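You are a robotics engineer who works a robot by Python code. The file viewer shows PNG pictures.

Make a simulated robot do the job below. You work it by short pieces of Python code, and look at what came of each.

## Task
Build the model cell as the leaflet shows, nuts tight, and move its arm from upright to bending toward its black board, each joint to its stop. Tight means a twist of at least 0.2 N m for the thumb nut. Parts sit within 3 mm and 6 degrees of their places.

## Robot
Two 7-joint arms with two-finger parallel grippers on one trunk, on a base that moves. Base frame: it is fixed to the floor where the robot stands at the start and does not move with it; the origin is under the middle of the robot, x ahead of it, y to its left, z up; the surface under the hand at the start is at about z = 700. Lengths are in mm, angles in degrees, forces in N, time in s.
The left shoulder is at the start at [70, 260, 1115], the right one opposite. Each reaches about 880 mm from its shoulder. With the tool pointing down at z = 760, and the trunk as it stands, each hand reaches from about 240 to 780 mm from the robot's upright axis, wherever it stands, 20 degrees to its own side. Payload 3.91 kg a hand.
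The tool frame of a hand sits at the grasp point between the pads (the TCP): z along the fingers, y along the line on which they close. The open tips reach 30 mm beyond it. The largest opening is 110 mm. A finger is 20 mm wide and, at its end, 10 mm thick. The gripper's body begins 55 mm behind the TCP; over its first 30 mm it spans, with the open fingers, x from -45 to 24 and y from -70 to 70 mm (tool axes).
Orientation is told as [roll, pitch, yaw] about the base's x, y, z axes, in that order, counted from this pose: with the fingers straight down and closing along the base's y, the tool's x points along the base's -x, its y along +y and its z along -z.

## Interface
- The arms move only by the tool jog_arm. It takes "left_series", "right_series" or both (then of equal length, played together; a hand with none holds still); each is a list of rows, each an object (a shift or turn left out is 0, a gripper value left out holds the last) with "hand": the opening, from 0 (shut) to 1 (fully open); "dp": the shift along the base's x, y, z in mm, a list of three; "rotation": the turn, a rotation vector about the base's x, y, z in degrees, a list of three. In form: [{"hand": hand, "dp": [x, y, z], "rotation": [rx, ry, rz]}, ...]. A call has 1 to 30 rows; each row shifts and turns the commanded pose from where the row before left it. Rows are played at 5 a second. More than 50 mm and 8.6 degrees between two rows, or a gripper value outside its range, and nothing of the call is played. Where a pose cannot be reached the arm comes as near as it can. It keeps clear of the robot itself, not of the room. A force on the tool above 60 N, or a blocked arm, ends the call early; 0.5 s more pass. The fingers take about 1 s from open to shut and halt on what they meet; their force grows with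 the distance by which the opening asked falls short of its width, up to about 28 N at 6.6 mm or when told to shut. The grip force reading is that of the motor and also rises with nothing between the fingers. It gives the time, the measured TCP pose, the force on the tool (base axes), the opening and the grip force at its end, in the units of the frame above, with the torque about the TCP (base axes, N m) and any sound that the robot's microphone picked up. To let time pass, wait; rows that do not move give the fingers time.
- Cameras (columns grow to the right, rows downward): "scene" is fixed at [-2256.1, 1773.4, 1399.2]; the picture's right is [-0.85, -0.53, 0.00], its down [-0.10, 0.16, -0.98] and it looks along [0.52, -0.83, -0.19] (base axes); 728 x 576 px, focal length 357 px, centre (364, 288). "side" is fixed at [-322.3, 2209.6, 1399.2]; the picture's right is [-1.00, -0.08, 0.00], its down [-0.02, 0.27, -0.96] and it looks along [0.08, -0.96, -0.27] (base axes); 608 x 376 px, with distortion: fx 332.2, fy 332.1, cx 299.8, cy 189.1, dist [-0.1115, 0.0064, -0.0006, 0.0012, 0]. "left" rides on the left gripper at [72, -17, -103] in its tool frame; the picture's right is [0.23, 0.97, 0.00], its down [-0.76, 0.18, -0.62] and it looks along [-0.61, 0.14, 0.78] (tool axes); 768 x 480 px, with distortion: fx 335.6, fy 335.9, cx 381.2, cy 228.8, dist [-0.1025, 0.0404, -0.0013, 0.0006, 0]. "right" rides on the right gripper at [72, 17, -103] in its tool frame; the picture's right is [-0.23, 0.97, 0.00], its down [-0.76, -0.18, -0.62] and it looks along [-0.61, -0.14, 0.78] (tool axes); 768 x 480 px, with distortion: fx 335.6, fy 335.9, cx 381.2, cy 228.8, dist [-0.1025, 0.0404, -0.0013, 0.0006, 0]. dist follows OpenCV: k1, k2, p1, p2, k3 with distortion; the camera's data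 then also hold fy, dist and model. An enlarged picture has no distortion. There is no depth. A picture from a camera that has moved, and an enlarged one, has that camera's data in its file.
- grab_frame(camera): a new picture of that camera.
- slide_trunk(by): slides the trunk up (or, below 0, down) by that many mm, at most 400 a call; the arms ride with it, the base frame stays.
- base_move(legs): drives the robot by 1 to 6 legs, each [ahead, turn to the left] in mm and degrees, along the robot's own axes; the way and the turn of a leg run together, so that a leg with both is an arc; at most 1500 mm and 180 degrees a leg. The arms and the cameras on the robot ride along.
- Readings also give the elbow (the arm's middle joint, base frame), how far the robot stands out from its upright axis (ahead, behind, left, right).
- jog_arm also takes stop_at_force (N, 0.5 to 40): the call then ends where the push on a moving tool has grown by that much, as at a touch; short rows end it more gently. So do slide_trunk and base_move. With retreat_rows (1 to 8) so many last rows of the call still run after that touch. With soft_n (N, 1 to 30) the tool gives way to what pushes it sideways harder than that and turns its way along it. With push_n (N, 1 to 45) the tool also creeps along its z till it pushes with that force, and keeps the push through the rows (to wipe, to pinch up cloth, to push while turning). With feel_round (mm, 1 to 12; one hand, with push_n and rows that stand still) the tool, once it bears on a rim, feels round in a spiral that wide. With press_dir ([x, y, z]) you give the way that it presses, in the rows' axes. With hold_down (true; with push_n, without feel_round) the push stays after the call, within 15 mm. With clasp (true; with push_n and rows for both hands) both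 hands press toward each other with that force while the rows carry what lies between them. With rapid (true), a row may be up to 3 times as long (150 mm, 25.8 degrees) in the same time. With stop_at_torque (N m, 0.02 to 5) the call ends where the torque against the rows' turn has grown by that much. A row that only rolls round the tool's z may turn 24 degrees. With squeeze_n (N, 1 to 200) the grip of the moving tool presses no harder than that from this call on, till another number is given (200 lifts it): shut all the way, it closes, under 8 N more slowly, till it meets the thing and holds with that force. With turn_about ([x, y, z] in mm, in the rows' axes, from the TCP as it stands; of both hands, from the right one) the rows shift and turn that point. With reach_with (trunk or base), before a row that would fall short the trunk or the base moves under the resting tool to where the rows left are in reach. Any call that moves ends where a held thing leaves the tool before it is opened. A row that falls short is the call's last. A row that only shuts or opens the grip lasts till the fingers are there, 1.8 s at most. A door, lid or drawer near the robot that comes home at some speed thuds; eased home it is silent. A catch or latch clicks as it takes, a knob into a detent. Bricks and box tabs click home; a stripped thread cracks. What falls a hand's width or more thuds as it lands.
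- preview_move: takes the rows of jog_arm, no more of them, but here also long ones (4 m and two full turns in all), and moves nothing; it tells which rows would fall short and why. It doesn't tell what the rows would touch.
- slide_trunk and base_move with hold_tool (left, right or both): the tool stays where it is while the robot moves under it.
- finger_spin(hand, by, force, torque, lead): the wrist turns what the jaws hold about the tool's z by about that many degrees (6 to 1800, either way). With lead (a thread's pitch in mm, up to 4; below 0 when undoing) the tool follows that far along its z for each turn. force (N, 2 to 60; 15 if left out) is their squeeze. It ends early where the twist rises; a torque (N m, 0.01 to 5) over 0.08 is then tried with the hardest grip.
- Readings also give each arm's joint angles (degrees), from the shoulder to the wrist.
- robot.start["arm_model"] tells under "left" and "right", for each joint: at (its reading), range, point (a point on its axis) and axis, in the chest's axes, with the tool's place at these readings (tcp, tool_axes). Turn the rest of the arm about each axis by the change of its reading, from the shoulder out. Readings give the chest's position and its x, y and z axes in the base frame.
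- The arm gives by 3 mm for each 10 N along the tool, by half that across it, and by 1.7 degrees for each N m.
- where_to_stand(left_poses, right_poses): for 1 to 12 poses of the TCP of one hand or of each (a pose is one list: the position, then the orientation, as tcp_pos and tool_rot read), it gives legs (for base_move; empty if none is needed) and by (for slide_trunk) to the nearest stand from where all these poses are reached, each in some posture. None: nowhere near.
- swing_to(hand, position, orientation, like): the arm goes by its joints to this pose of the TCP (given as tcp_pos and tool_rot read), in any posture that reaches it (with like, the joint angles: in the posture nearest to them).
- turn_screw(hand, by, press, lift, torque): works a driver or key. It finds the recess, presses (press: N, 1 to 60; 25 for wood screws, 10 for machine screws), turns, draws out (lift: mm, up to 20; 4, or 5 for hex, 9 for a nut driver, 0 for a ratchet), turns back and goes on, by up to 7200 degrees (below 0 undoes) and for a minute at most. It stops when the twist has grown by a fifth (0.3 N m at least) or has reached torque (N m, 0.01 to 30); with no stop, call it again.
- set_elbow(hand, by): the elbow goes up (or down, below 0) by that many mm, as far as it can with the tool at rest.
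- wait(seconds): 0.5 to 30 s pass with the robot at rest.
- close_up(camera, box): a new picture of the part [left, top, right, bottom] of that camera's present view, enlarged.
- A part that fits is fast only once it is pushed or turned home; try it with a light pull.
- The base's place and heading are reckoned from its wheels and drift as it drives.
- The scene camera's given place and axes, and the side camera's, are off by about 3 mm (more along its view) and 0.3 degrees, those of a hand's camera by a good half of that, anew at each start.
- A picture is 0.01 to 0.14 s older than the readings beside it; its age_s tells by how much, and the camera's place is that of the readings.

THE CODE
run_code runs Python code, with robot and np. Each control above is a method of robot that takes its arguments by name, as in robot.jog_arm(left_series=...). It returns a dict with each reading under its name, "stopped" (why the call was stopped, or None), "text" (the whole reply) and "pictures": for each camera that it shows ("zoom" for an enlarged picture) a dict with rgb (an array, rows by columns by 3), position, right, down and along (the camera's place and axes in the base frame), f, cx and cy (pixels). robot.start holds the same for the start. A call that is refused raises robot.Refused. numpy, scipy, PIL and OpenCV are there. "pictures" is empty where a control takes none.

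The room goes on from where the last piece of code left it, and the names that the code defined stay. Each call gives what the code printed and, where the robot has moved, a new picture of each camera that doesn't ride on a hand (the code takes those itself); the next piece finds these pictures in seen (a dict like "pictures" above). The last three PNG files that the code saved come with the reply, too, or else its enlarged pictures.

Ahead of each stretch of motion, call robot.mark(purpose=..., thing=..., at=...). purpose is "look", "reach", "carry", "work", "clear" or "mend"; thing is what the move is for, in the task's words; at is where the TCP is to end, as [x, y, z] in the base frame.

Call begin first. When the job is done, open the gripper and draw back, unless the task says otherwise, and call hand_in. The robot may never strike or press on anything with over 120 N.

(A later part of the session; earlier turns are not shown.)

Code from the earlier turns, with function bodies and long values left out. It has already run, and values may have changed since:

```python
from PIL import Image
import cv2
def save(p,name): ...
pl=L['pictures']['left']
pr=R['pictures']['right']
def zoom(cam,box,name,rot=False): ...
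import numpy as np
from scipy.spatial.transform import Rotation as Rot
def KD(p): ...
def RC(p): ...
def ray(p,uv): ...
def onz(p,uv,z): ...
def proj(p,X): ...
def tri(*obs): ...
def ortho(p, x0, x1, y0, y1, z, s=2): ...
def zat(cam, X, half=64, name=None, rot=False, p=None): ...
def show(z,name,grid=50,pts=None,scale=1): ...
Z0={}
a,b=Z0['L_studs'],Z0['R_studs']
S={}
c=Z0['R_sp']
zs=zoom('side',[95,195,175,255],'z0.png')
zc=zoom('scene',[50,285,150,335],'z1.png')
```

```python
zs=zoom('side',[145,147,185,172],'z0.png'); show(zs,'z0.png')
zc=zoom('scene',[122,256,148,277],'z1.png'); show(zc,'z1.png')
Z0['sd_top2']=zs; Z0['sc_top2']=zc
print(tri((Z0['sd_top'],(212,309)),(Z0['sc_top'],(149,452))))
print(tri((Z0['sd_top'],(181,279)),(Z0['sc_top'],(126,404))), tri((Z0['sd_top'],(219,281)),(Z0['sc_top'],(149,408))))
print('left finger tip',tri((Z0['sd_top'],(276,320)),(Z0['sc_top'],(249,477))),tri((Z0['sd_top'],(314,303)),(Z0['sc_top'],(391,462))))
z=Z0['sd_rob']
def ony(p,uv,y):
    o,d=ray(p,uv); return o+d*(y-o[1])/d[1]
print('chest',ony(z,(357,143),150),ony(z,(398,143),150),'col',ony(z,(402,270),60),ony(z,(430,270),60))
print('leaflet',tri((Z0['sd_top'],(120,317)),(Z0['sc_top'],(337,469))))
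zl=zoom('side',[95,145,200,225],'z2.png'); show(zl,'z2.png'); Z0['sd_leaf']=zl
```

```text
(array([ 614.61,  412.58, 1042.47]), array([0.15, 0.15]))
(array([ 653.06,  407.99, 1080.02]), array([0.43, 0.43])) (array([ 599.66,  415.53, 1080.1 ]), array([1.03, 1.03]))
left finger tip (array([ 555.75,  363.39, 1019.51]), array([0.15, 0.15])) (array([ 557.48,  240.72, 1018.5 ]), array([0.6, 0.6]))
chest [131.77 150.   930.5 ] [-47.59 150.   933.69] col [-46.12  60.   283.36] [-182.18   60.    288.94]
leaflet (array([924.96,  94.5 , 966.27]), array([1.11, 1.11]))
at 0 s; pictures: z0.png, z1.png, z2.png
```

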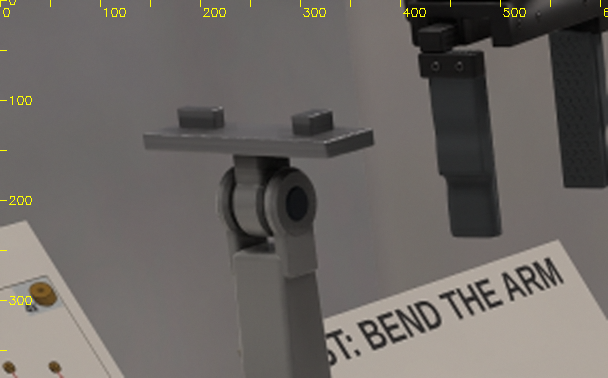

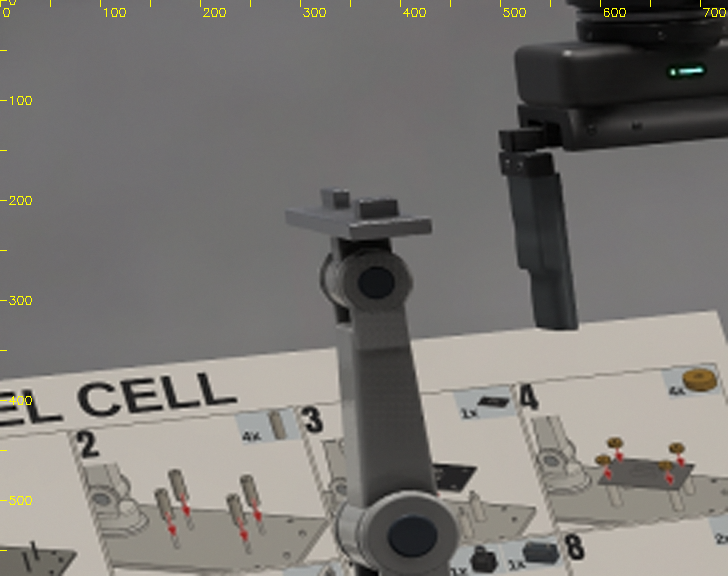

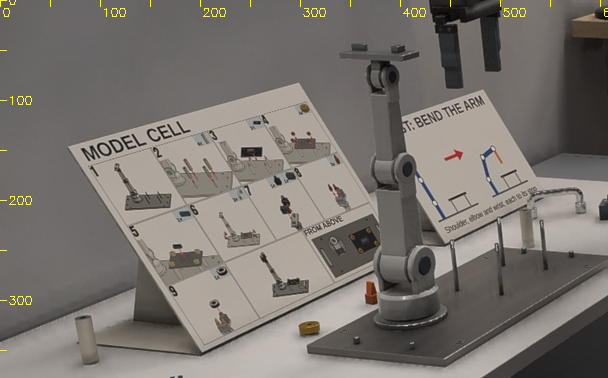

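```python
from scipy.optimize import least_squares
AM=robot.start['arm_model']
R0=np.diag([-1.,1,-1])
def rotm(rpy): return Rot.from_euler('xyz',rpy,degrees=True).as_matrix()@R0
def rpy_of(Rm): return Rot.from_matrix(Rm@R0.T).as_euler('xyz',degrees=True)
def fk(h,q,chest=np.zeros(3),CA=np.eye(3),pts=False):
    m=AM[h]; Rm=np.eye(3); t=np.zeros(3); P=[]
    for i in range(7):
        a=np.array(m['axis'][i]); a/=np.linalg.norm(a); p=np.array(m['point'][i])
        P.append(Rm@p+t)
        Ri=Rot.from_rotvec(a*np.radians(q[i]-m['at'][i])).as_matrix()
        t=Rm@(p-Ri@p)+t; Rm=Rm@Ri
    tcp=Rm@np.array(m['tcp'])+t; T=Rm@np.array(m['tool_axes']).T
    if pts: return chest+CA@tcp,CA@T,np.array(P)@CA.T+chest
    return chest+CA@tcp,CA@T
def Rz(d): return Rot.from_euler('z',d,degrees=True).as_matrix()
def ik(h,pos,Rm,chest,head,q0=None,w=0.002):
    m=AM[h]; rg=np.array(m['range']); q0=np.array(m['at'] if q0 is None else q0,float); CA=Rz(head)
    def f(q):
        p,T=fk(h,q,chest,CA)
        return np.r_[(p-pos),Rot.from_matrix(T@Rm.T).as_rotvec()*300,w*(q-q0)]
    r=least_squares(f,np.clip(q0,rg[:,0]+.5,rg[:,1]-.5),bounds=(rg[:,0],rg[:,1]),max_nfev=60)
    return r.x,np.linalg.norm(r.fun[:3]),np.degrees(np.linalg.norm(r.fun[3:6])/300)
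print(fk('left',robot.start['left_joint angles'],np.array(robot.start['chest position']),pts=True))
for h in ('left','right'):
    P=np.array(AM[h]['point']); print(np.linalg.norm(np.diff(P,axis=0),axis=1), np.linalg.norm(P[5]-P[3]),np.linalg.norm(P[3]-P[1]))
leaf=Z0['sd_leaf']
print('leaf BL',onz(leaf,(201,355),705),'TL',onz(leaf,(68,147),966),'TR',onz(leaf,(299,84),966),'foot back',onz(leaf,(68,344),705))
print('leaf BR',onz(pr,(538,245),705),'leaf2',onz(pr,(510,235),705),onz(pr,(351,243),705))
r=robot.where_to_stand(left_poses=[[969,563,765,0,0,-90],[772,792,740,0,0,0],[547,305,790,0,0,0],[645,810,740,0,0,0]],right_poses=[[401,-264,765,0,0,0],[615,294,790,0,0,0],[748,437,740,0,0,0],[650,408,1120,0,0,0]])
print(r['text'])
```

```text
(array([ 556.26,  302.12, 1046.9 ]), array([[-1.,  0.,  0.],
       [ 0.,  1., -0.],
       [-0., -0., -1.]]), array([[  69.7 ,  188.4 , 1115.5 ],
       [  69.7 ,  260.8 , 1115.5 ],
       [ 147.4 ,  318.87, 1174.44],
       [ 348.68,  431.18, 1308.63],
       [ 524.51,  276.7 , 1302.98],
       [ 556.17,  302.16, 1236.9 ],
       [ 556.19,  302.15, 1181.9 ]]))
[ 72.4  113.5  266.72 234.12  77.58  55.  ] 254.58269776243628 379.68440842362753
[ 72.3  113.52 266.66 234.11  77.53  55.  ] 254.57220979517774 379.63669474907186
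leaf BL [842.24 535.23 705.  ] TL [990.87 508.89 966.  ] TR [923.    98.45 966.  ] foot back [1036.28  512.11  705.  ]
leaf BR [784.46 115.56 705.  ] leaf2 [745.18  60.17 705.  ] [ 695.31 -238.69  705.  ]
legs: [[0.0, 45.0], [424.3, 0.0], [0.0, -45.0]]
by: -100.0
at 0 s; pictures: scene, side
```

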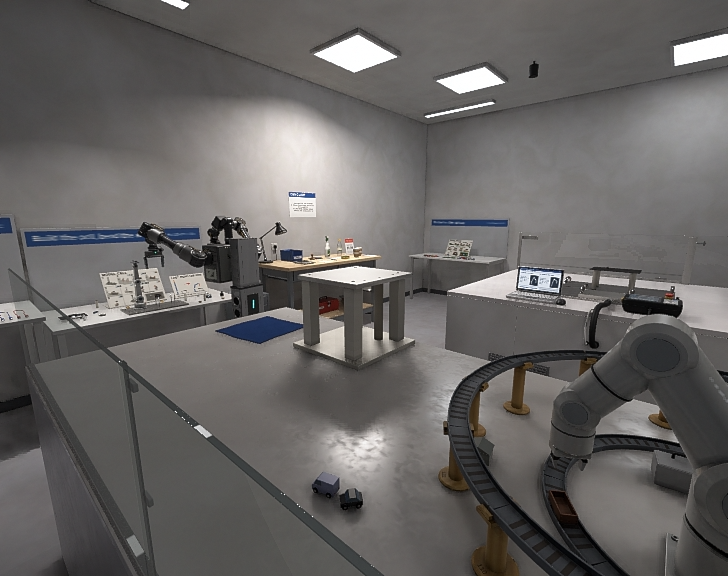

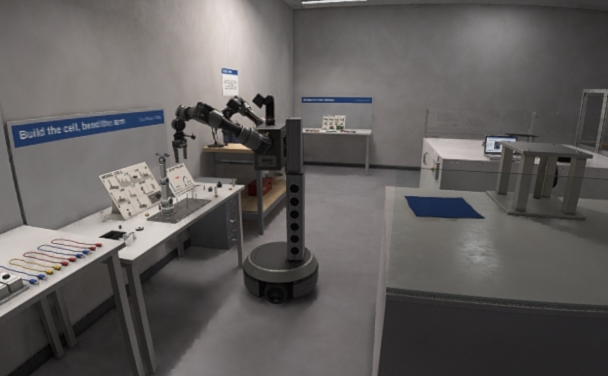

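```python
def _rod(a,th):
    K=np.array([[0,-a[2],a[1]],[a[2],0,-a[0]],[-a[1],a[0],0]])
    return np.eye(3)+np.sin(th)[:,None,None]*K+(1-np.cos(th))[:,None,None]*(K@K)
def fkb(h,Q):
    m=AM[h];n=len(Q);Rm=np.tile(np.eye(3),(n,1,1));t=np.zeros((n,3));P=[];A=[]
    for i in range(7):
        a=np.array(m['axis'][i]);a=a/np.linalg.norm(a);p=np.array(m['point'][i])
        P.append(Rm@p+t);A.append(Rm@a)
        Ri=_rod(a,np.radians(Q[:,i]-m['at'][i]))
        t=np.einsum('nij,nj->ni',Rm,p-Ri@p)+t;Rm=Rm@Ri
    return Rm@np.array(m['tcp'])+t,Rm@np.array(m['tool_axes']).T,np.stack(P,1),np.stack(A,1)
def ikb(h,pos,Rt,Q0,it=60,free7=False,marg=1):
    rg=np.array(AM[h]['range'],float).copy(); rg[:,0]+=marg; rg[:,1]-=marg
    if free7: rg[6]=[-1e4,1e4]
    Q=np.clip(np.array(Q0,float),rg[:,0],rg[:,1])
    for k in range(it):
        p,T,P,A=fkb(h,Q)
        e=np.c_[pos-p,Rot.from_matrix(Rt@T.transpose(0,2,1)).as_rotvec()*200]
        J=np.concatenate([np.cross(A,p[:,None]-P),A*200],2).transpose(0,2,1)
        for _ in range(2):
            dq=np.einsum('nij,ni->nj',J,np.linalg.solve(J@J.transpose(0,2,1)+200*np.eye(6),e[...,None])[...,0])
            blk=((Q<=rg[:,0]+1e-6)&(dq<0))|((Q>=rg[:,1]-1e-6)&(dq>0))
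            if _==0: J=J*(~blk)[:,None,:]
        dq=np.degrees(dq); s=np.maximum(1,np.abs(dq).max(1)/15)
        Q=np.clip(Q+dq/s[:,None],rg[:,0],rg[:,1])
    p,T,P,A=fkb(h,Q)
    return Q,np.linalg.norm(np.c_[pos-p,Rot.from_matrix(Rt@T.transpose(0,2,1)).as_rotvec()*200],axis=1),P
def reach(h,poses,stand,cz,free7=True,q0=None):
    CA=Rz(stand[2]);c=np.array([stand[0],stand[1],cz])
    pos=np.array([CA.T@(np.array(p[:3])-c) for p in poses]);Rt=np.array([CA.T@rotm(p[3:6]) for p in poses])
    Q,e,P=ikb(h,pos,Rt,np.tile(AM[h]['at'] if q0 is None else q0,(len(poses),1)),free7=free7)
    return Q,e,P@CA.T+c
LP={'spD':(969,563,765,0,-25,-40),'board':(772,792,740,0,0,0),'blue':(809,638,740,0,0,0),'ring':(680,640,740,0,0,0),'hL':(645,810,750,0,0,0),'nut4':(748,437,740,0,0,0),'NL':(547,305,780,0,0,0),'NLhi':(547,305,870,0,0,0),'bd':(572,243,800,0,0,0),'peg':(620,515,770,0,0,0),'top':(653,408,1150,0,0,0)}
RP={'spC':(401,-264,765,0,0,0),'spB':(469,-35,765,0,0,0),'nut1':(447,25,740,0,0,0),'nut3':(729,185,740,0,0,0),'or1':(722,316,745,0,0,0),'hR':(637,-125,750,0,0,0),'FL':(615,294,780,0,0,0),'FLhi':(615,294,870,0,0,0),'NR':(528,191,800,0,0,0),'top':(653,408,1150,0,0,0)}
for st in [(150,300,-9),(200,300,-9),(230,330,-9),(260,330,-9),(230,280,-9)]:
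  for cz in (1115,1000,1300):
    out=[]
    for h,PP in (('left',LP),('right',RP)):
        Q,e,P=reach(h,list(PP.values()),st,cz)
        out.append(' '.join(f'{k}:{x:.0f}' for k,x in zip(PP,e) if x>1))
    print(st,cz,'L',out[0],'| R',out[1])
```

```text
(150, 300, -9) 1115 L  | R or1:13 top:39
(150, 300, -9) 1000 L  | R spC:10 nut1:7 or1:7 top:44
(150, 300, -9) 1300 L spD:53 | R nut3:11 or1:38 top:33
(200, 300, -9) 1115 L  | R nut1:2 top:29
(200, 300, -9) 1000 L hL:3 | R spC:48 spB:28 nut1:43 top:27
(200, 300, -9) 1300 L spD:12 | R or1:2 top:19
(230, 330, -9) 1115 L  | R spB:6 nut1:18 top:5
(230, 330, -9) 1000 L hL:12 | R spC:136 spB:39 nut1:62
(230, 330, -9) 1300 L  | R 
(260, 330, -9) 1115 L  | R spB:23 nut1:35
(260, 330, -9) 1000 L hL:33 peg:87 | R spC:206 spB:117 nut1:82 NR:9
(260, 330, -9) 1300 L  | R 
(230, 280, -9) 1115 L  | R spB:16 nut1:20 top:32
(230, 280, -9) 1000 L hL:33 peg:4 | R spC:60 spB:50 nut1:63 top:28
(230, 280, -9) 1300 L  | R top:29
at 0 s; pictures: none, as the robot has not moved
```

```python
z=zoom('side',[110,190,330,376],'z0.png'); 
im=np.asarray(z['rgb']).astype(float); im=(255*(im/255)**0.6).astype(np.uint8); z2=dict(z); z2['rgb']=im
circ=np.array([[210+290*np.cos(a),315+290*np.sin(a),0] for a in np.linspace(0,6.28,30)])
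show(z2,'z0.png',pts=circ)
for st in [(200,310,-9),(215,320,-9),(220,310,-5)]:
  for cz in (1115,1165,1215,1300):
    out=[]
    RP['top']=(653,408,1110,0,0,0);RP['top2']=(600,428,1130,0,0,0)
    for h,PP in (('left',LP),('right',RP)):
        Q,e,P=reach(h,list(PP.values()),st,cz)
        out.append(' '.join(f'{k}:{x:.0f}' for k,x in zip(PP,e) if x>1))
    print(st,cz,'L',out[0],'| R',out[1])
for h,PP in (('left',LP),('right',RP)):
    Q,e,P=reach(h,list(PP.values()),(215,320,-9),1215)
    for k,q,p in zip(PP,Q,P): print(h,k,q.round(0),p[3].round(0))
```

```text
(200, 310, -9) 1115 L  | R nut1:1 top:15 top2:12
(200, 310, -9) 1165 L  | R top:13 top2:12
(200, 310, -9) 1215 L  | R top:12 top2:14
(200, 310, -9) 1300 L spD:11 | R top:13 top2:21
(215, 320, -9) 1115 L  | R nut1:10 top:6 top2:3
(215, 320, -9) 1165 L  | R top:4 top2:3
(215, 320, -9) 1215 L  | R top:4 top2:6
(215, 320, -9) 1300 L  | R top:5 top2:11
(220, 310, -5) 1115 L  | R spB:16 nut1:25
(220, 310, -5) 1165 L  | R 
(220, 310, -5) 1215 L  | R 
(220, 310, -5) 1300 L spD:8 | R top2:1
left spD [  79.   29. -126.   49.  -25.   17.   96.] [ 680.  673. 1133.]
left board [  84.   55. -131.   73.  -44.    8.  122.] [ 601.  822. 1168.]
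left blue [  83.   39. -127.   76.  -48.    4.  139.] [ 659.  737. 1159.]
left ring [  82.   51. -127.  105.  -48.  -15.  149.] [ 615.  804. 1161.]
left hL [  88.   73. -135.   99.  -43.   -7.  122.] [ 511.  896. 1188.]
left nut4 [  81.   21. -122.   87.  -54.   -6.  166.] [ 694.  618. 1145.]
left NL [  81.   -2. -120.  113.  -66.  -19.  212.] [ 684.  469. 1142.]
left NLhi [  93.   -2. -113.  124.  -69.  -10.  222.] [ 691.  466. 1225.]
left bd [  85.   -8. -117.  102.  -66.  -11.  209.] [ 675.  428. 1166.]
left peg [  82.   36. -124.  120.  -59.  -24.  179.] [ 669.  714. 1154.]
left top [128.  25. -99. 122. -78.  33. 196.] [ 626.  652. 1429.]
right spC [  95.   84. -141.  111.  -45.  -14. -258.] [ 246. -327. 1196.]
right spB [  79.   47. -127.  129.  -57.  -33. -205.] [ 466. -247. 1144.]
right nut1 [  76.   33. -134.  130.  -54.  -40. -190.] [ 527. -179. 1115.]
right nut3 [  77.    1. -116.   68.  -62.   -2. -209.] [ 609.   18. 1119.]
right or1 [  77.  -19. -121.   52.  -61.    5. -203.] [ 598.  147. 1120.]
right hR [  75.   46. -108.   90.  -61.  -10. -236.] [ 471. -241. 1133.]
right FL [  80.   -9. -114.   90.  -68.  -10. -180.] [ 614.   79. 1138.]
right FLhi [  91.   -8. -108.  100.  -72.   -3. -172.] [ 622.   72. 1209.]
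right NR [  77.    7. -111.  121.  -77.  -22. -166.] [ 603.  -23. 1121.]
right top [ 123.  -22.  -99.   76.  -74.   34. -178.] [ 554.  175. 1395.]
right top2 [ 130.  -22.  -98.   86.  -66.   38. -165.] [ 528.  179. 1432.]
at 0 s; pictures: z0.png
```

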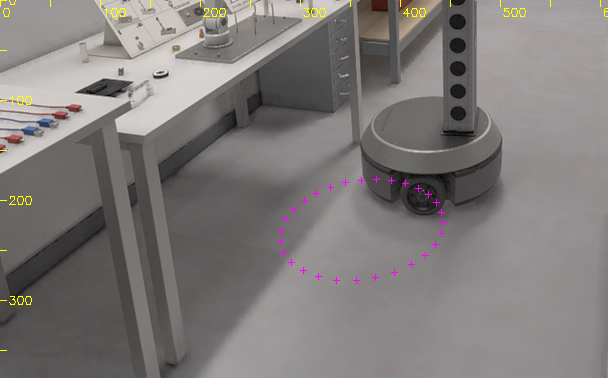

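```python
r=robot.preview_move(left_series=[{'dp':[-10,0,-250]}])
print({k:v for k,v in r.items() if k!='pictures'})
def segd(P,a,b):
    ab=b-a; t=np.clip(((P-a)@ab)/(ab@ab),0,1); return np.linalg.norm(P-a-t[:,None]*ab,axis=1)
def model_pts(c=(627,411),hd=-9,top=1085):
    pts=[]
    for z in np.arange(720,1065,15):
        for dx,dy in ((22,20),(22,-20),(-22,20),(-22,-20)): pts.append((dx,dy,z))
    for dx in np.linspace(-45,45,7):
        for dy in (-22,0,22):
            for z in np.arange(1065,top+1,10): pts.append((dx,dy,z))
    return np.array(pts)@Rz(hd).T+np.array([c[0],c[1],0])
MP=model_pts()
def armclear(P,O):
    return min((segd(O,P[1],P[3])-58).min(),(segd(O,P[3],P[4])-50).min(),(np.linalg.norm(O-P[3],axis=1)-68).min(),(segd(O,P[4],P[5])-48).min(),(segd(O,P[5],P[6])-45).min())
def selfmotion(h,pose,stand,cz,n=60):
    CA=Rz(stand[2]);c=np.array([stand[0],stand[1],cz])
    Q0=np.tile(AM[h]['at'],(n,1)); Q0[:,0]=np.linspace(10,168,n); Q0[:,2]=np.linspace(-145,-20,n)
    Q,e,P=ikb(h,np.tile(CA.T@(np.array(pose[:3])-c),(n,1)),np.tile(CA.T@rotm(pose[3:6]),(n,1,1)),Q0,free7=True)
    P=P@CA.T+c; ok=e<.5
    return Q[ok],P[ok]
for st in [(215,320,-9),(150,320,-9),(100,320,-9),(150,250,0)]:
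  for cz in (1115,1215,1300):
    for k in ('NL','bd','nut4'):
        Q,P=selfmotion('left',LP[k],st,cz)
        if len(Q)==0: print(st,cz,k,'none'); continue
        cl=np.array([armclear(p,MP) for p in P]); i=P[:,3,2].argmin(); j=P[:,3,2].argmax()
        print(st,cz,k,'low',P[i,3].round(0),round(cl[i]),'high',P[j,3].round(0),round(cl[j]),Q[j].round(0))
```

```text
{'stopped': None, 'text': 'every row is in reach', 'every row is in reach': ''}
(215, 320, -9) 1115 NL low [ 693.  483. 1080.] -48 high [ 606.  361. 1267.] 34 [ 120.  -22. -144.  126.  -20.   -6.  228.]
(215, 320, -9) 1115 bd low [ 684.  445. 1098.] -46 high [ 602.  359. 1271.] 70 [ 121.  -22. -138.  115.  -26.    6.  226.]
(215, 320, -9) 1115 nut4 low [ 685.  659. 1041.] 49 high [ 697.  577. 1190.] 22 [ 106.   13. -146.  102.  -36.    6.  183.]
(215, 320, -9) 1215 NL low [ 673.  499. 1079.] -45 high [ 652.  376. 1245.] 27 [  99.  -19. -146.  115.  -32.  -13.  221.]
(215, 320, -9) 1215 bd low [ 668.  452. 1100.] -42 high [ 637.  355. 1262.] 71 [ 102.  -22. -142.  105.  -33.   -2.  220.]
(215, 320, -9) 1215 nut4 low [ 665.  647. 1069.] 49 high [ 704.  566. 1198.] 25 [  91.   12. -146.   90.  -34.    1.  177.]
(215, 320, -9) 1300 NL low [ 635.  520. 1086.] -47 high [ 660.  402. 1230.] 14 [  83.  -14. -146.  103.  -37.  -17.  211.]
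(215, 320, -9) 1300 bd low [ 639.  463. 1113.] -39 high [ 640.  358. 1259.] 70 [  87.  -22. -146.   94.  -35.   -5.  213.]
(215, 320, -9) 1300 nut4 low [ 640.  625. 1097.] 49 high [ 692.  552. 1204.] 20 [  79.    9. -146.   75.  -32.    2.  172.]
(150, 320, -9) 1115 NL low [ 635.  519. 1079.] -49 high [ 571.  403. 1259.] 21 [ 117.  -15. -146.  117.  -24.    2.  217.]
(150, 320, -9) 1115 bd low [ 626.  468. 1097.] -48 high [ 559.  383. 1261.] 60 [ 118.  -18. -142.  105.  -27.   13.  217.]
(150, 320, -9) 1115 nut4 low [ 628.  632. 1050.] 42 high [ 637.  589. 1153.] 11 [  99.   16. -136.   85.  -47.   12.  169.]
(150, 320, -9) 1215 NL low [ 612.  526. 1080.] -47 high [ 606.  413. 1246.] 15 [  99.  -12. -146.  107.  -32.   -6.  210.]
(150, 320, -9) 1215 bd low [ 610.  470. 1104.] -43 high [ 582.  371. 1265.] 67 [ 102.  -19. -146.   97.  -29.    6.  212.]
(150, 320, -9) 1215 nut4 low [ 611.  612. 1079.] 41 high [ 638.  553. 1185.] 2 [  89.   10. -146.   74.  -35.   13.  170.]
(150, 320, -9) 1300 NL low [ 580.  532. 1099.] -47 high [ 607.  426. 1238.] 9 [  84.  -10. -146.   94.  -35.   -9.  202.]
(150, 320, -9) 1300 bd low [ 583.  469. 1126.] -32 high [ 588.  381. 1257.] 62 [  87.  -18. -146.   84.  -35.    2.  204.]
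(150, 320, -9) 1300 nut4 low [ 588.  573. 1110.] 28 high [ 620.  533. 1186.] -7 [  76.    6. -146.   57.  -33.   15.  165.]
(100, 320, -9) 1115 NL low [ 586.  533. 1079.] -38 high [ 538.  430. 1248.] 18 [ 115.  -10. -146.  109.  -27.    8.  209.]
(100, 320, -9) 1115 bd low [ 578.  475. 1097.] -47 high [ 528.  403. 1243.] 53 [ 114.  -14. -141.   97.  -31.   18.  208.]
(100, 320, -9) 1115 nut4 low [ 584.  596. 1058.] 26 high [ 589.  579. 1116.] 5 [  93.   15. -126.   67.  -57.   16.  155.]
(100, 320, -9) 1215 NL low [ 565.  534. 1086.] -40 high [ 564.  433. 1243.] 12 [  98.   -9. -146.   99.  -32.    1.  203.]
(100, 320, -9) 1215 bd low [ 562.  472. 1110.] -38 high [ 543.  389. 1254.] 60 [ 100.  -16. -146.   88.  -31.   12.  204.]
(100, 320, -9) 1215 nut4 low [ 567.  561. 1088.] 17 high [ 583.  540. 1153.] -10 [  84.    8. -140.   56.  -42.   20.  159.]
(100, 320, -9) 1300 NL low [ 536.  531. 1110.] -35 high [ 562.  438. 1239.] 10 [  85.   -8. -146.   86.  -35.   -2.  195.]
(100, 320, -9) 1300 bd low [ 536.  464. 1135.] -17 high [ 543.  392. 1249.] 59 [  86.  -16. -146.   75.  -35.    8.  196.]
(100, 320, -9) 1300 nut4 low [ 529.  475. 1117.] -42 high [ 550.  499. 1146.] -28 [  70.    1. -146.   32.  -37.   29.  156.]
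(150, 250, 0) 1115 NL low [ 597.  530. 1079.] -45 high [ 556.  408. 1258.] 22 [ 117.  -13. -146.  118.  -24.    1.  207.]
(150, 250, 0) 1115 bd low [ 597.  473. 1097.] -46 high [ 543.  376. 1263.] 66 [ 118.  -18. -141.  107.  -26.   12.  208.]
(150, 250, 0) 1115 nut4 low [ 584.  597. 1054.] 29 high [ 594.  571. 1132.] 2 [  96.   13. -130.   75.  -53.   15.  155.]
(150, 250, 0) 1215 NL low [ 574.  534. 1080.] -41 high [ 588.  422. 1246.] 12 [  99.  -11. -146.  107.  -32.   -6.  200.]
(150, 250, 0) 1215 bd low [ 581.  473. 1104.] -42 high [ 568.  368. 1267.] 70 [ 103.  -19. -146.   98.  -29.    5.  204.]
(150, 250, 0) 1215 nut4 low [ 571.  568. 1084.] 23 high [ 595.  535. 1166.] -11 [  86.    7. -141.   64.  -40.   16.  157.]
(150, 250, 0) 1300 NL low [ 542.  534. 1100.] -39 high [ 587.  434. 1239.] 7 [  84.   -9. -146.   95.  -35.   -9.  192.]
(150, 250, 0) 1300 bd low [ 554.  469. 1125.] -31 high [ 574.  380. 1258.] 64 [  87.  -18. -146.   86.  -35.    1.  195.]
(150, 250, 0) 1300 nut4 low [ 552.  501. 1117.] -5 high [ 576.  500. 1168.] -25 [  74.    1. -146.   45.  -35.   21.  154.]
at 0 s; pictures: scene, side
```

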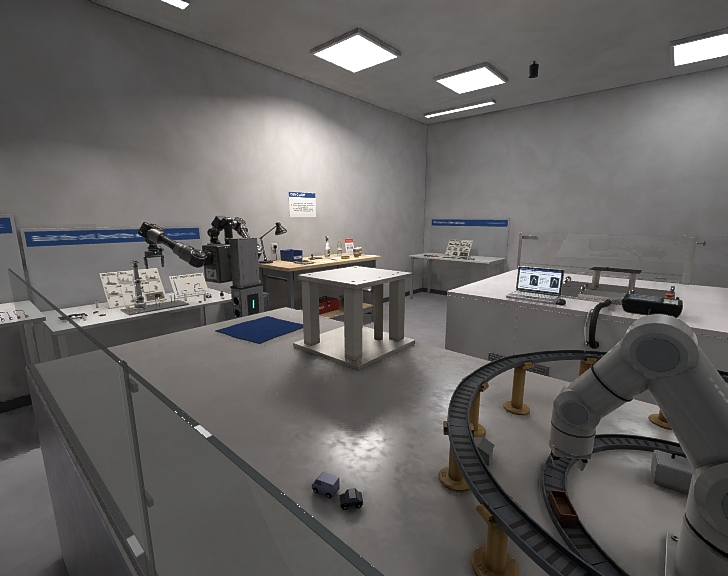

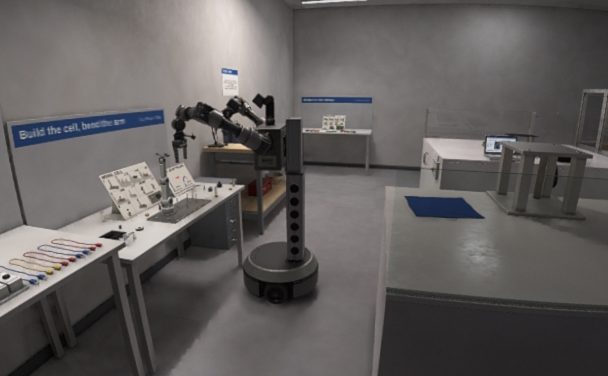

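```python
def lean(az,tilt,yaw):
    # wrist leans toward azimuth az by tilt; start from upright tool with given yaw
    ax=np.array([-np.sin(np.radians(az)),np.cos(np.radians(az)),0])
    return list(rpy_of(Rot.from_rotvec(ax*np.radians(tilt)).as_matrix()@rotm([0,0,yaw])))
T={'NR':(528,191,790,0,0,0),'NL':(547,305,790,0,0,0),'bd':(572,243,800,0,0,0),'NRt':(528,191,790,*lean(171,30,-9)),'NLt':(547,305,790,*lean(171,30,-9)),'bdt':(572,243,800,*lean(171,30,-9)),'bdr':(572,243,800,*lean(-99,20,-9))}
for st in [(215,320,-9),(150,320,-9),(50,320,-9),(0,320,-9),(-50,320,-9),(150,320,30),(215,320,40)]:
  for cz in (1115,1250):
    s=''
    for k in T:
        Q,P=selfmotion('left',T[k],st,cz,n=30)
        if len(Q)==0: s+=f' {k}:none'; continue
        cl=np.array([armclear(p,MP) for p in P]); s+=f' {k}:{cl.min():.0f}..{cl.max():.0f}'
    print(st,cz,s)
```

```text
(215, 320, -9) 1115  NR:-63..42 NL:-49..37 bd:-46..70 NRt:none NLt:none bdt:none bdr:-1..14
(215, 320, -9) 1250  NR:-54..45 NL:-49..28 bd:-46..71 NRt:none NLt:none bdt:9..9 bdr:15..15
(150, 320, -9) 1115  NR:-59..83 NL:-50..26 bd:-48..60 NRt:none NLt:-1..58 bdt:-8..71 bdr:2..47
(150, 320, -9) 1250  NR:-47..76 NL:-47..19 bd:-38..65 NRt:-13..4 NLt:-27..47 bdt:-32..64 bdr:14..36
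(50, 320, -9) 1115  NR:5..98 NL:-17..26 bd:-13..46 NRt:10..99 NLt:21..87 bdt:0..113 bdr:50..73
(50, 320, -9) 1250  NR:38..100 NL:-20..22 bd:2..61 NRt:36..94 NLt:34..59 bdt:25..88 bdr:none
(0, 320, -9) 1115  NR:57..107 NL:3..34 bd:23..53 NRt:53..142 NLt:58..94 bdt:47..114 bdr:none
(0, 320, -9) 1250  NR:92..122 NL:1..35 bd:42..73 NRt:80..134 NLt:56..76 bdt:52..98 bdr:82..82
(-50, 320, -9) 1115  NR:117..129 NL:23..46 bd:72..81 NRt:100..177 NLt:75..100 bdt:72..116 bdr:none
(-50, 320, -9) 1250  NR:none NL:23..54 bd:105..107 NRt:120..166 NLt:70..94 bdt:73..114 bdr:none
(150, 320, 30) 1115  NR:none NL:none bd:none NRt:none NLt:none bdt:none bdr:none
(150, 320, 30) 1250  NR:none NL:none bd:none NRt:none NLt:66..66 bdt:112..112 bdr:none
(215, 320, 40) 1115  NR:none NL:none bd:none NRt:none NLt:none bdt:none bdr:none
(215, 320, 40) 1250  NR:none NL:none bd:none NRt:none NLt:64..65 bdt:117..117 bdr:none
at 0 s; pictures: none, as the robot has not moved
```

```python
def armclear(P,O):
    return min((segd(O,P[1],P[3])-52).min(),(segd(O,P[3],P[4])-40).min(),(np.linalg.norm(O-P[3],axis=1)-64).min(),(segd(O,P[4],P[5])-46).min(),(segd(O,P[5],P[6])-42).min())
def rep(h,T,st,cz):
    s=''
    for k in T:
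        Q,P=selfmotion(h,T[k],st,cz,n=16)
        if len(Q)==0: s+=f' {k}:none'; continue
        cl=np.array([armclear(p,MP) for p in P]); s+=f' {k}:{cl.min():.0f}..{cl.max():.0f}'
    return s
TR={'nut4':(748,437,737,0,0,0),'nut4hi':(748,437,800,0,0,0),'top':(653,408,1120,0,0,0),'FL':(615,294,780,0,0,0),'spB':(469,-35,765,0,0,0),'spC':(401,-264,765,0,0,0)}
for st in [(220,310,-5),(230,340,0),(230,380,0),(220,340,10),(200,340,20),(250,380,10)]:
  for cz in (1165,1265):
    print(st,cz,rep('right',TR,st,cz),'| L',rep('left',{'spD':(969,563,765,*lean(140,35,-40)),'nut4':LP['nut4']},st,cz))
```

```text
(220, 310, -5) 1165  nut4:none nut4hi:none top:128..128 FL:47..53 spB:400..403 spC:425..425 | L  spD:178..182 nut4:30..51
(220, 310, -5) 1265  nut4:none nut4hi:none top:128..128 FL:49..51 spB:404..404 spC:452..452 | L  spD:121..157 nut4:29..51
(230, 340, 0) 1165  nut4:8..8 nut4hi:-9..3 top:128..128 FL:44..48 spB:378..378 spC:378..378 | L  spD:197..201 nut4:25..51
(230, 340, 0) 1265  nut4:34..34 nut4hi:28..28 top:128..128 FL:46..48 spB:404..404 spC:407..407 | L  spD:123..158 nut4:23..51
(230, 380, 0) 1165  nut4:-1..19 nut4hi:-8..13 top:128..128 FL:44..46 spB:349..349 spC:349..349 | L  spD:222..226 nut4:24..51
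(230, 380, 0) 1265  nut4:-23..-15 nut4hi:-2..7 top:128..128 FL:45..49 spB:380..380 spC:380..380 | L  spD:141..177 nut4:22..51
(220, 340, 10) 1165  nut4:-5..32 nut4hi:-1..25 top:128..128 FL:40..43 spB:none spC:344..344 | L  spD:114..114 nut4:10..48
(220, 340, 10) 1265  nut4:-14..7 nut4hi:2..21 top:128..128 FL:41..44 spB:376..376 spC:376..376 | L  spD:none nut4:4..36
(200, 340, 20) 1165  nut4:10..45 nut4hi:6..32 top:128..128 FL:37..38 spB:none spC:313..313 | L  spD:none nut4:none
(200, 340, 20) 1265  nut4:4..30 nut4hi:11..36 top:128..128 FL:38..41 spB:347..347 spC:347..347 | L  spD:none nut4:none
(250, 380, 10) 1165  nut4:17..51 nut4hi:9..35 top:128..128 FL:36..36 spB:295..295 spC:295..295 | L  spD:199..209 nut4:17..51
(250, 380, 10) 1265  nut4:14..40 nut4hi:15..42 top:128..128 FL:37..41 spB:331..331 spC:331..331 | L  spD:none nut4:14..50
at 0 s; pictures: none, as the robot has not moved
```

```python
TL={'board':(772,792,740,0,0,0),'boardhi':(772,792,800,0,0,0),'blue':(809,638,738,0,0,0),'bluet':(809,638,738,*lean(185,20,0)),'NRt':(528,191,790,*lean(171,35,-9)),'NR':(528,191,800,0,0,0),'bd':(572,243,805,0,0,0),'bdt':(572,243,805,*lean(171,20,-9))}
TR={'nut3':(729,185,737,0,0,0),'FL':(615,294,810,0,0,0),'hR':(637,-125,750,0,0,0)}
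for st in [(30,330,-5),(60,330,-5),(60,350,0),(90,350,0),(90,380,0),(60,300,-15)]:
  for cz in (1065,1165,1250):
    print(st,cz,rep('left',TL,st,cz),'| R',rep('right',TR,st,cz))
```

```text
(30, 330, -5) 1065  board:none boardhi:none blue:none bluet:149..179 NRt:53..95 NR:54..89 bd:31..52 bdt:44..95 | R  nut3:none FL:42..44 hR:436..447
(30, 330, -5) 1165  board:none boardhi:none blue:none bluet:125..149 NRt:59..84 NR:63..98 bd:31..73 bdt:41..107 | R  nut3:none FL:43..49 hR:436..449
(30, 330, -5) 1250  board:none boardhi:none blue:none bluet:none NRt:81..97 NR:95..98 bd:48..81 bdt:45..99 | R  nut3:none FL:40..48 hR:393..418
(60, 330, -5) 1065  board:none boardhi:none blue:none bluet:159..179 NRt:33..58 NR:23..50 bd:9..43 bdt:18..96 | R  nut3:123..129 FL:46..48 hR:442..453
(60, 330, -5) 1165  board:none boardhi:none blue:none bluet:159..179 NRt:34..52 NR:31..85 bd:8..72 bdt:23..98 | R  nut3:none FL:47..52 hR:443..459
(60, 330, -5) 1250  board:none boardhi:none blue:none bluet:120..145 NRt:55..69 NR:58..82 bd:23..74 bdt:30..94 | R  nut3:none FL:46..52 hR:440..451
(60, 350, 0) 1065  board:none boardhi:none blue:none bluet:154..179 NRt:none NR:none bd:34..53 bdt:45..92 | R  nut3:141..152 FL:48..50 hR:444..454
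(60, 350, 0) 1165  board:none boardhi:none blue:none bluet:137..156 NRt:73..73 NR:none bd:35..50 bdt:42..77 | R  nut3:134..140 FL:48..53 hR:445..459
(60, 350, 0) 1250  board:none boardhi:none blue:none bluet:none NRt:88..88 NR:none bd:none bdt:46..74 | R  nut3:none FL:48..52 hR:442..458
(90, 350, 0) 1065  board:203..216 boardhi:203..221 blue:none bluet:163..179 NRt:none NR:none bd:11..44 bdt:18..79 | R  nut3:149..161 FL:50..53 hR:448..457
(90, 350, 0) 1165  board:none boardhi:none blue:none bluet:164..179 NRt:none NR:none bd:11..44 bdt:24..62 | R  nut3:150..165 FL:49..53 hR:450..464
(90, 350, 0) 1250  board:none boardhi:none blue:none bluet:129..150 NRt:66..66 NR:none bd:27..40 bdt:31..60 | R  nut3:137..143 FL:49..53 hR:449..464
(90, 380, 0) 1065  board:220..246 boardhi:221..253 blue:none bluet:164..179 NRt:none NR:none bd:none bdt:28..56 | R  nut3:149..161 FL:49..53 hR:441..445
(90, 380, 0) 1165  board:none boardhi:215..236 blue:none bluet:166..179 NRt:133..133 NR:none bd:none bdt:32..44 | R  nut3:150..166 FL:49..53 hR:439..446
(90, 380, 0) 1250  board:none boardhi:none blue:none bluet:140..155 NRt:98..98 NR:none bd:none bdt:38..47 | R  nut3:142..144 FL:50..53 hR:437..445
(60, 300, -15) 1065  board:174..198 boardhi:174..199 blue:88..119 bluet:165..179 NRt:24..145 NR:-37..96 bd:-28..46 bdt:-22..98 | R  nut3:none FL:none hR:435..449
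(60, 300, -15) 1165  board:none boardhi:167..188 blue:72..82 bluet:167..179 NRt:16..125 NR:-30..124 bd:-29..72 bdt:-21..96 | R  nut3:none FL:none hR:435..447
(60, 300, -15) 1250  board:none boardhi:none blue:none bluet:161..179 NRt:3..124 NR:-3..121 bd:-14..74 bdt:-1..88 | R  nut3:none FL:none hR:none
at 0 s; pictures: none, as the robot has not moved
```

```python
LOG=[]
def note(r):
    global ST
    ST=r; LOG.append({k:v for k,v in r.items() if k not in('pictures','text')})
    return r
def brief(r,h=None):
    note(r)
    for hh in ([h] if h else ['left','right']):
        print(hh,'pos',r[hh+'_tcp_pos'],'rot',r[hh+'_tool_rot'],'F',r[hh+'_force'],'T',r[hh+'_ft_torque'],'w',r[hh+'_grip_width'],'g',r[hh+'_grasp_force'],'q',r[hh+'_joint angles'],'elb',r[hh+'_elbow'])
    print('t',r['time'],'base',r['robot x, y, heading'],'chest',r['chest position'],'stopped',r['stopped'])
    ex=[l for l in r['text'].split('\n') if not any(l.startswith(s) for s in('left_','right_','time','trunk travel','robot x','stands out','chest '))]
    if ex: print(ex)
def grab(cam): return robot.grab_frame(camera=cam)['pictures'][cam]
note(robot.start)
robot.mark(purpose='reach',thing='spacers',at=[572,167,1187])
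r=robot.slide_trunk(by=100); brief(r)
G={}
G['L1'],G['R1']=grab('left'),grab('right')
r=robot.base_move(legs=[[0,55.7]]); brief(r)
G['L2'],G['R2']=grab('left'),grab('right')
r=robot.base_move(legs=[[381,0]]); brief(r)
G['L3'],G['R3']=grab('left'),grab('right')
save(G['R1'],'a.png');save(G['R2'],'b.png');save(G['R3'],'c.png')
```

```text
left pos [557.5, 301.5, 1144.2] rot [0.0, 0.2, 0.0] F [-0.4, 0.0, 0.4] T [0.0, 0.02, -0.03] w 110.2 g 0.1 q [127.1, 30.8, -118.8, 88.2, -83.4, 31.4, 141.1] elb [347.4, 429.3, 1407.6]
right pos [374.2, -102.4, 1186.2] rot [0.0, 0.1, 0.0] F [-0.1, -0.3, 0.0] T [0.02, 0.02, 0.02] w 110.0 g 0.0 q [126.6, 18.3, -84.3, 123.3, -83.5, 38.3, -161.0] elb [365.6, -350.9, 1437.6]
t 1.8 base [3.0, 0.2, -0.1] chest [0.9, -0.1, 1213.5] stopped None
left pos [64.9, 630.3, 1144.7] rot [0.0, 0.0, 55.6] F [0.3, -0.4, 0.0] T [0.01, -0.02, 0.01] w 110.2 g 0.2 q [127.1, 30.9, -118.7, 88.3, -83.5, 31.4, 141.2] elb [-153.9, 531.7, 1405.0]
right pos [294.5, 249.3, 1187.2] rot [0.1, 0.0, 55.6] F [0.0, -0.3, 0.6] T [-0.01, -0.01, -0.02] w 110.0 g 0.0 q [126.6, 18.3, -84.2, 123.3, -83.6, 38.4, -161.0] elb [495.9, 104.0, 1440.9]
t 5.1 base [-0.1, 3.2, 55.7] chest [-0.2, 0.7, 1215.7] stopped None
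left pos [282.7, 948.3, 1146.6] rot [0.0, -0.1, 55.6] F [-0.1, -0.3, 0.9] T [0.0, 0.0, 0.0] w 110.2 g 0.0 q [127.1, 30.9, -118.7, 88.3, -83.5, 31.4, 141.2] elb [63.0, 852.4, 1409.5]
right pos [511.4, 569.0, 1186.9] rot [0.1, -0.1, 55.6] F [1.3, -1.0, 0.1] T [0.03, -0.02, -0.01] w 110.0 g 0.1 q [126.6, 18.3, -84.2, 123.3, -83.6, 38.4, -161.0] elb [710.7, 421.6, 1437.0]
t 7.7 base [216.5, 319.2, 55.7] chest [217.2, 319.5, 1217.3] stopped None
at 8 s; pictures: scene, side, a.png, b.png, c.png
```

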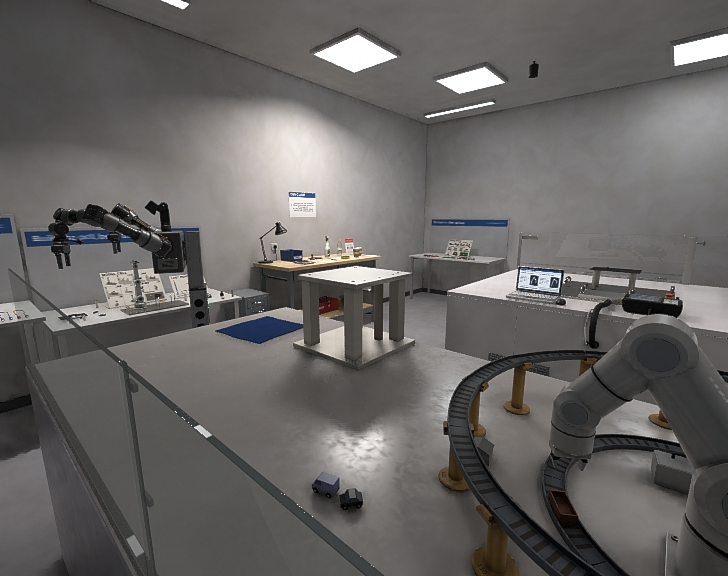

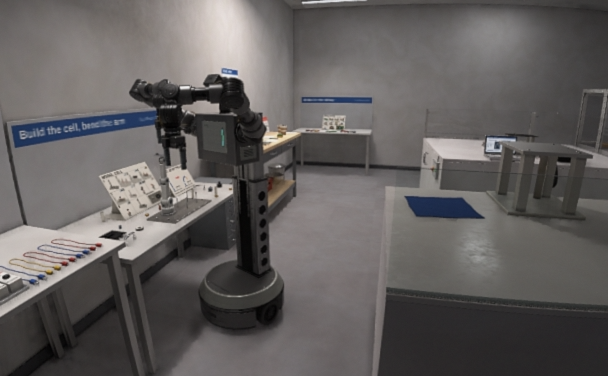

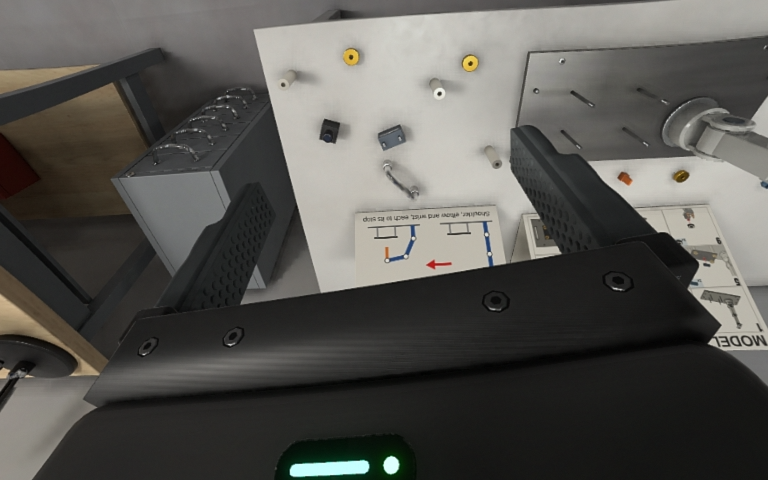

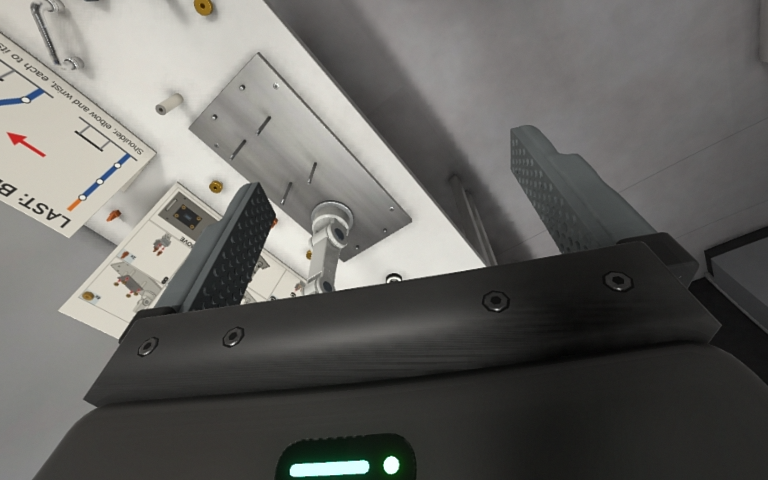

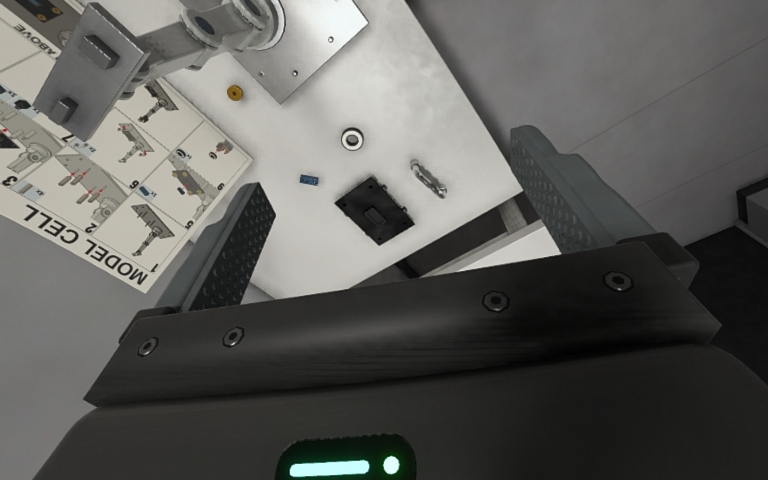

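```python
print('or2',onz(G['R2'],(109,218),735),onz(G['R2'],(117,212),710))
Z0['R3_parts']=zoom('right',[290,125,470,250],'z0.png'); show(Z0['R3_parts'],'z0.png')
Z0['R3_top']=zoom('right',[10,0,240,150],'z1.png'); show(Z0['R3_top'],'z1.png')
Z0['R3_leaf']=zoom('right',[0,80,260,290],'z2.png',True)
```

```text
or2 [946.23  39.63 735.  ] [946.65  41.99 710.  ]
at 8 s; pictures: z0.png, z1.png, z2.png
```

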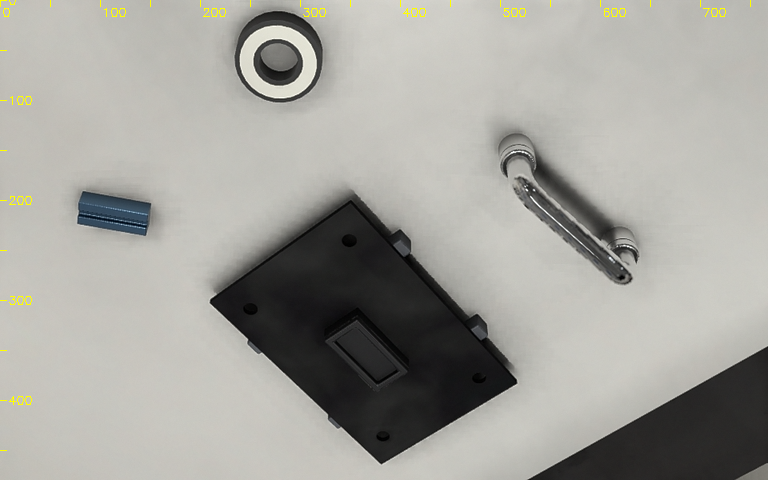

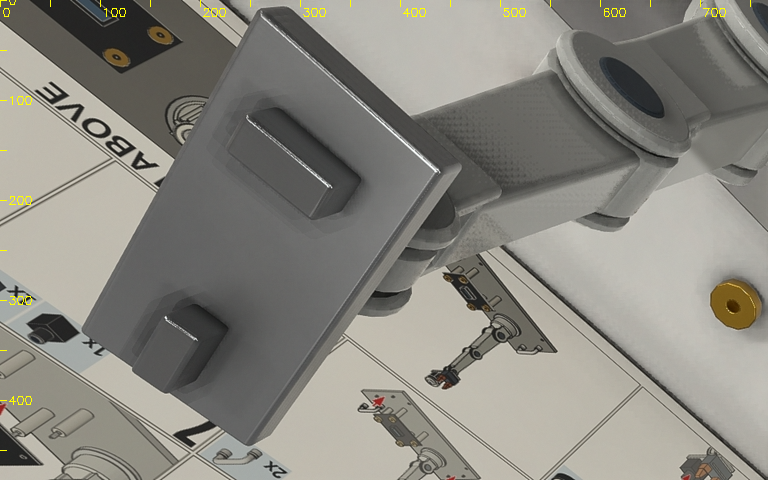

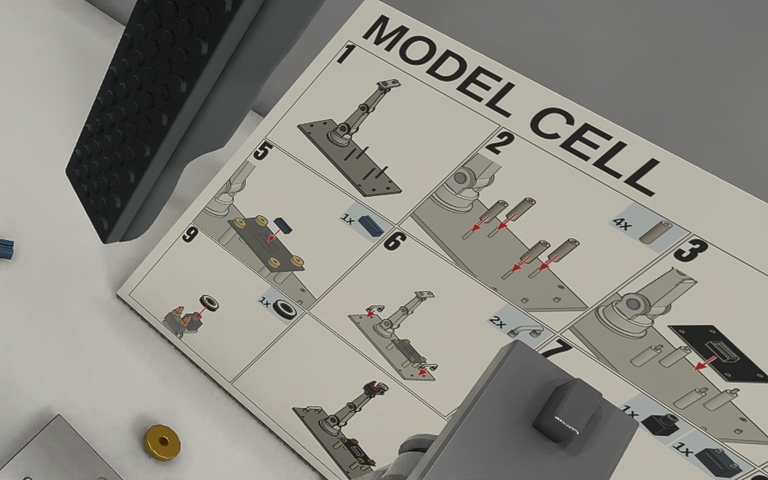

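```python
Z0['R3_blue']=zoom('right',[290,165,330,195],'z0.png'); show(Z0['R3_blue'],'z0.png')
Z0['R3_board']=zoom('right',[320,172,430,248],'z1.png'); show(Z0['R3_board'],'z1.png')
zoom('right',[0,70,150,200],'z2.png',True);
```

```text
at 8 s; pictures: z0.png, z1.png, z2.png
```

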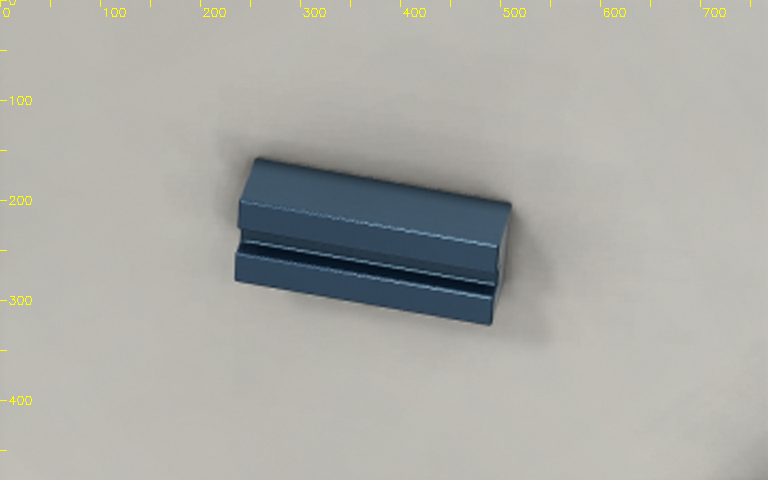

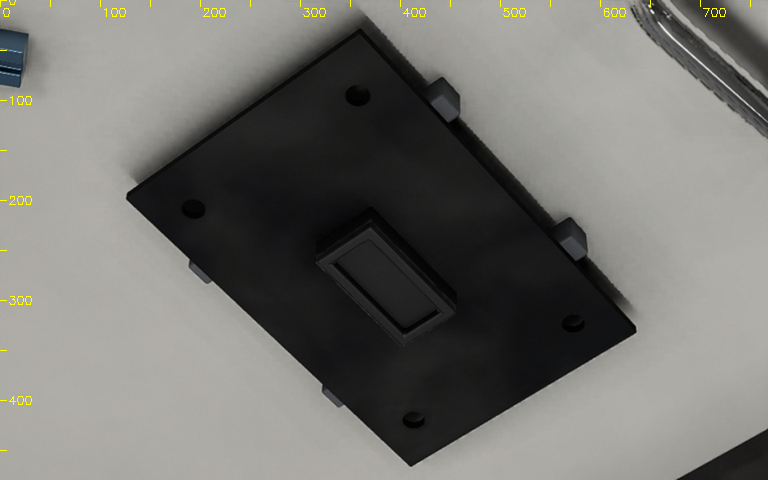

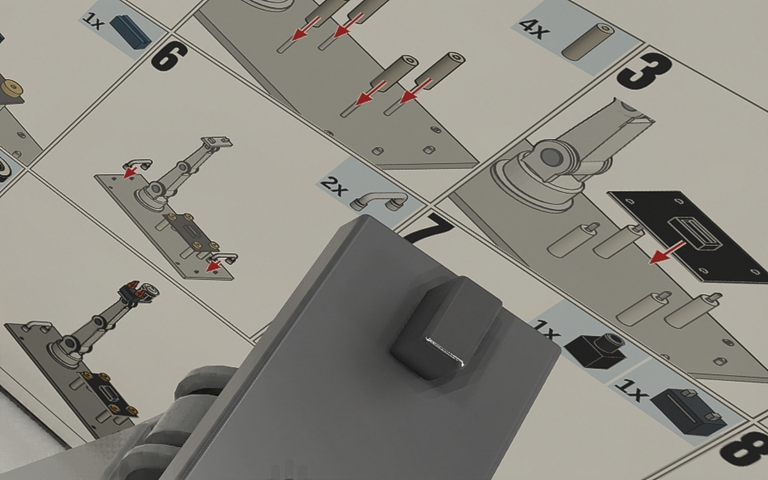

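```python
r=robot.base_move(legs=[[0,-62.7]]); brief(r)
G['L4'],G['R4']=grab('left'),grab('right')
save(G['L4'],'a.png');save(G['R4'],'b.png')
```

```text
left pos [804.5, 557.1, 1145.5] rot [0.0, 0.0, -6.7] F [0.8, 0.7, -0.5] T [-0.04, 0.0, -0.02] w 110.2 g 0.1 q [127.0, 30.9, -118.6, 88.4, -83.6, 31.3, 141.2] elb [617.2, 708.6, 1406.6]
right pos [576.1, 177.1, 1187.0] rot [0.1, 0.1, -6.7] F [1.1, -0.2, 0.2] T [-0.01, 0.01, -0.02] w 110.0 g 0.1 q [126.6, 18.3, -84.1, 123.4, -83.6, 38.4, -160.8] elb [540.4, -67.3, 1439.9]
t 11.0 base [215.4, 316.7, -6.4] chest [218.9, 321.7, 1216.0] stopped None
at 11 s; pictures: scene, side, a.png, b.png
```

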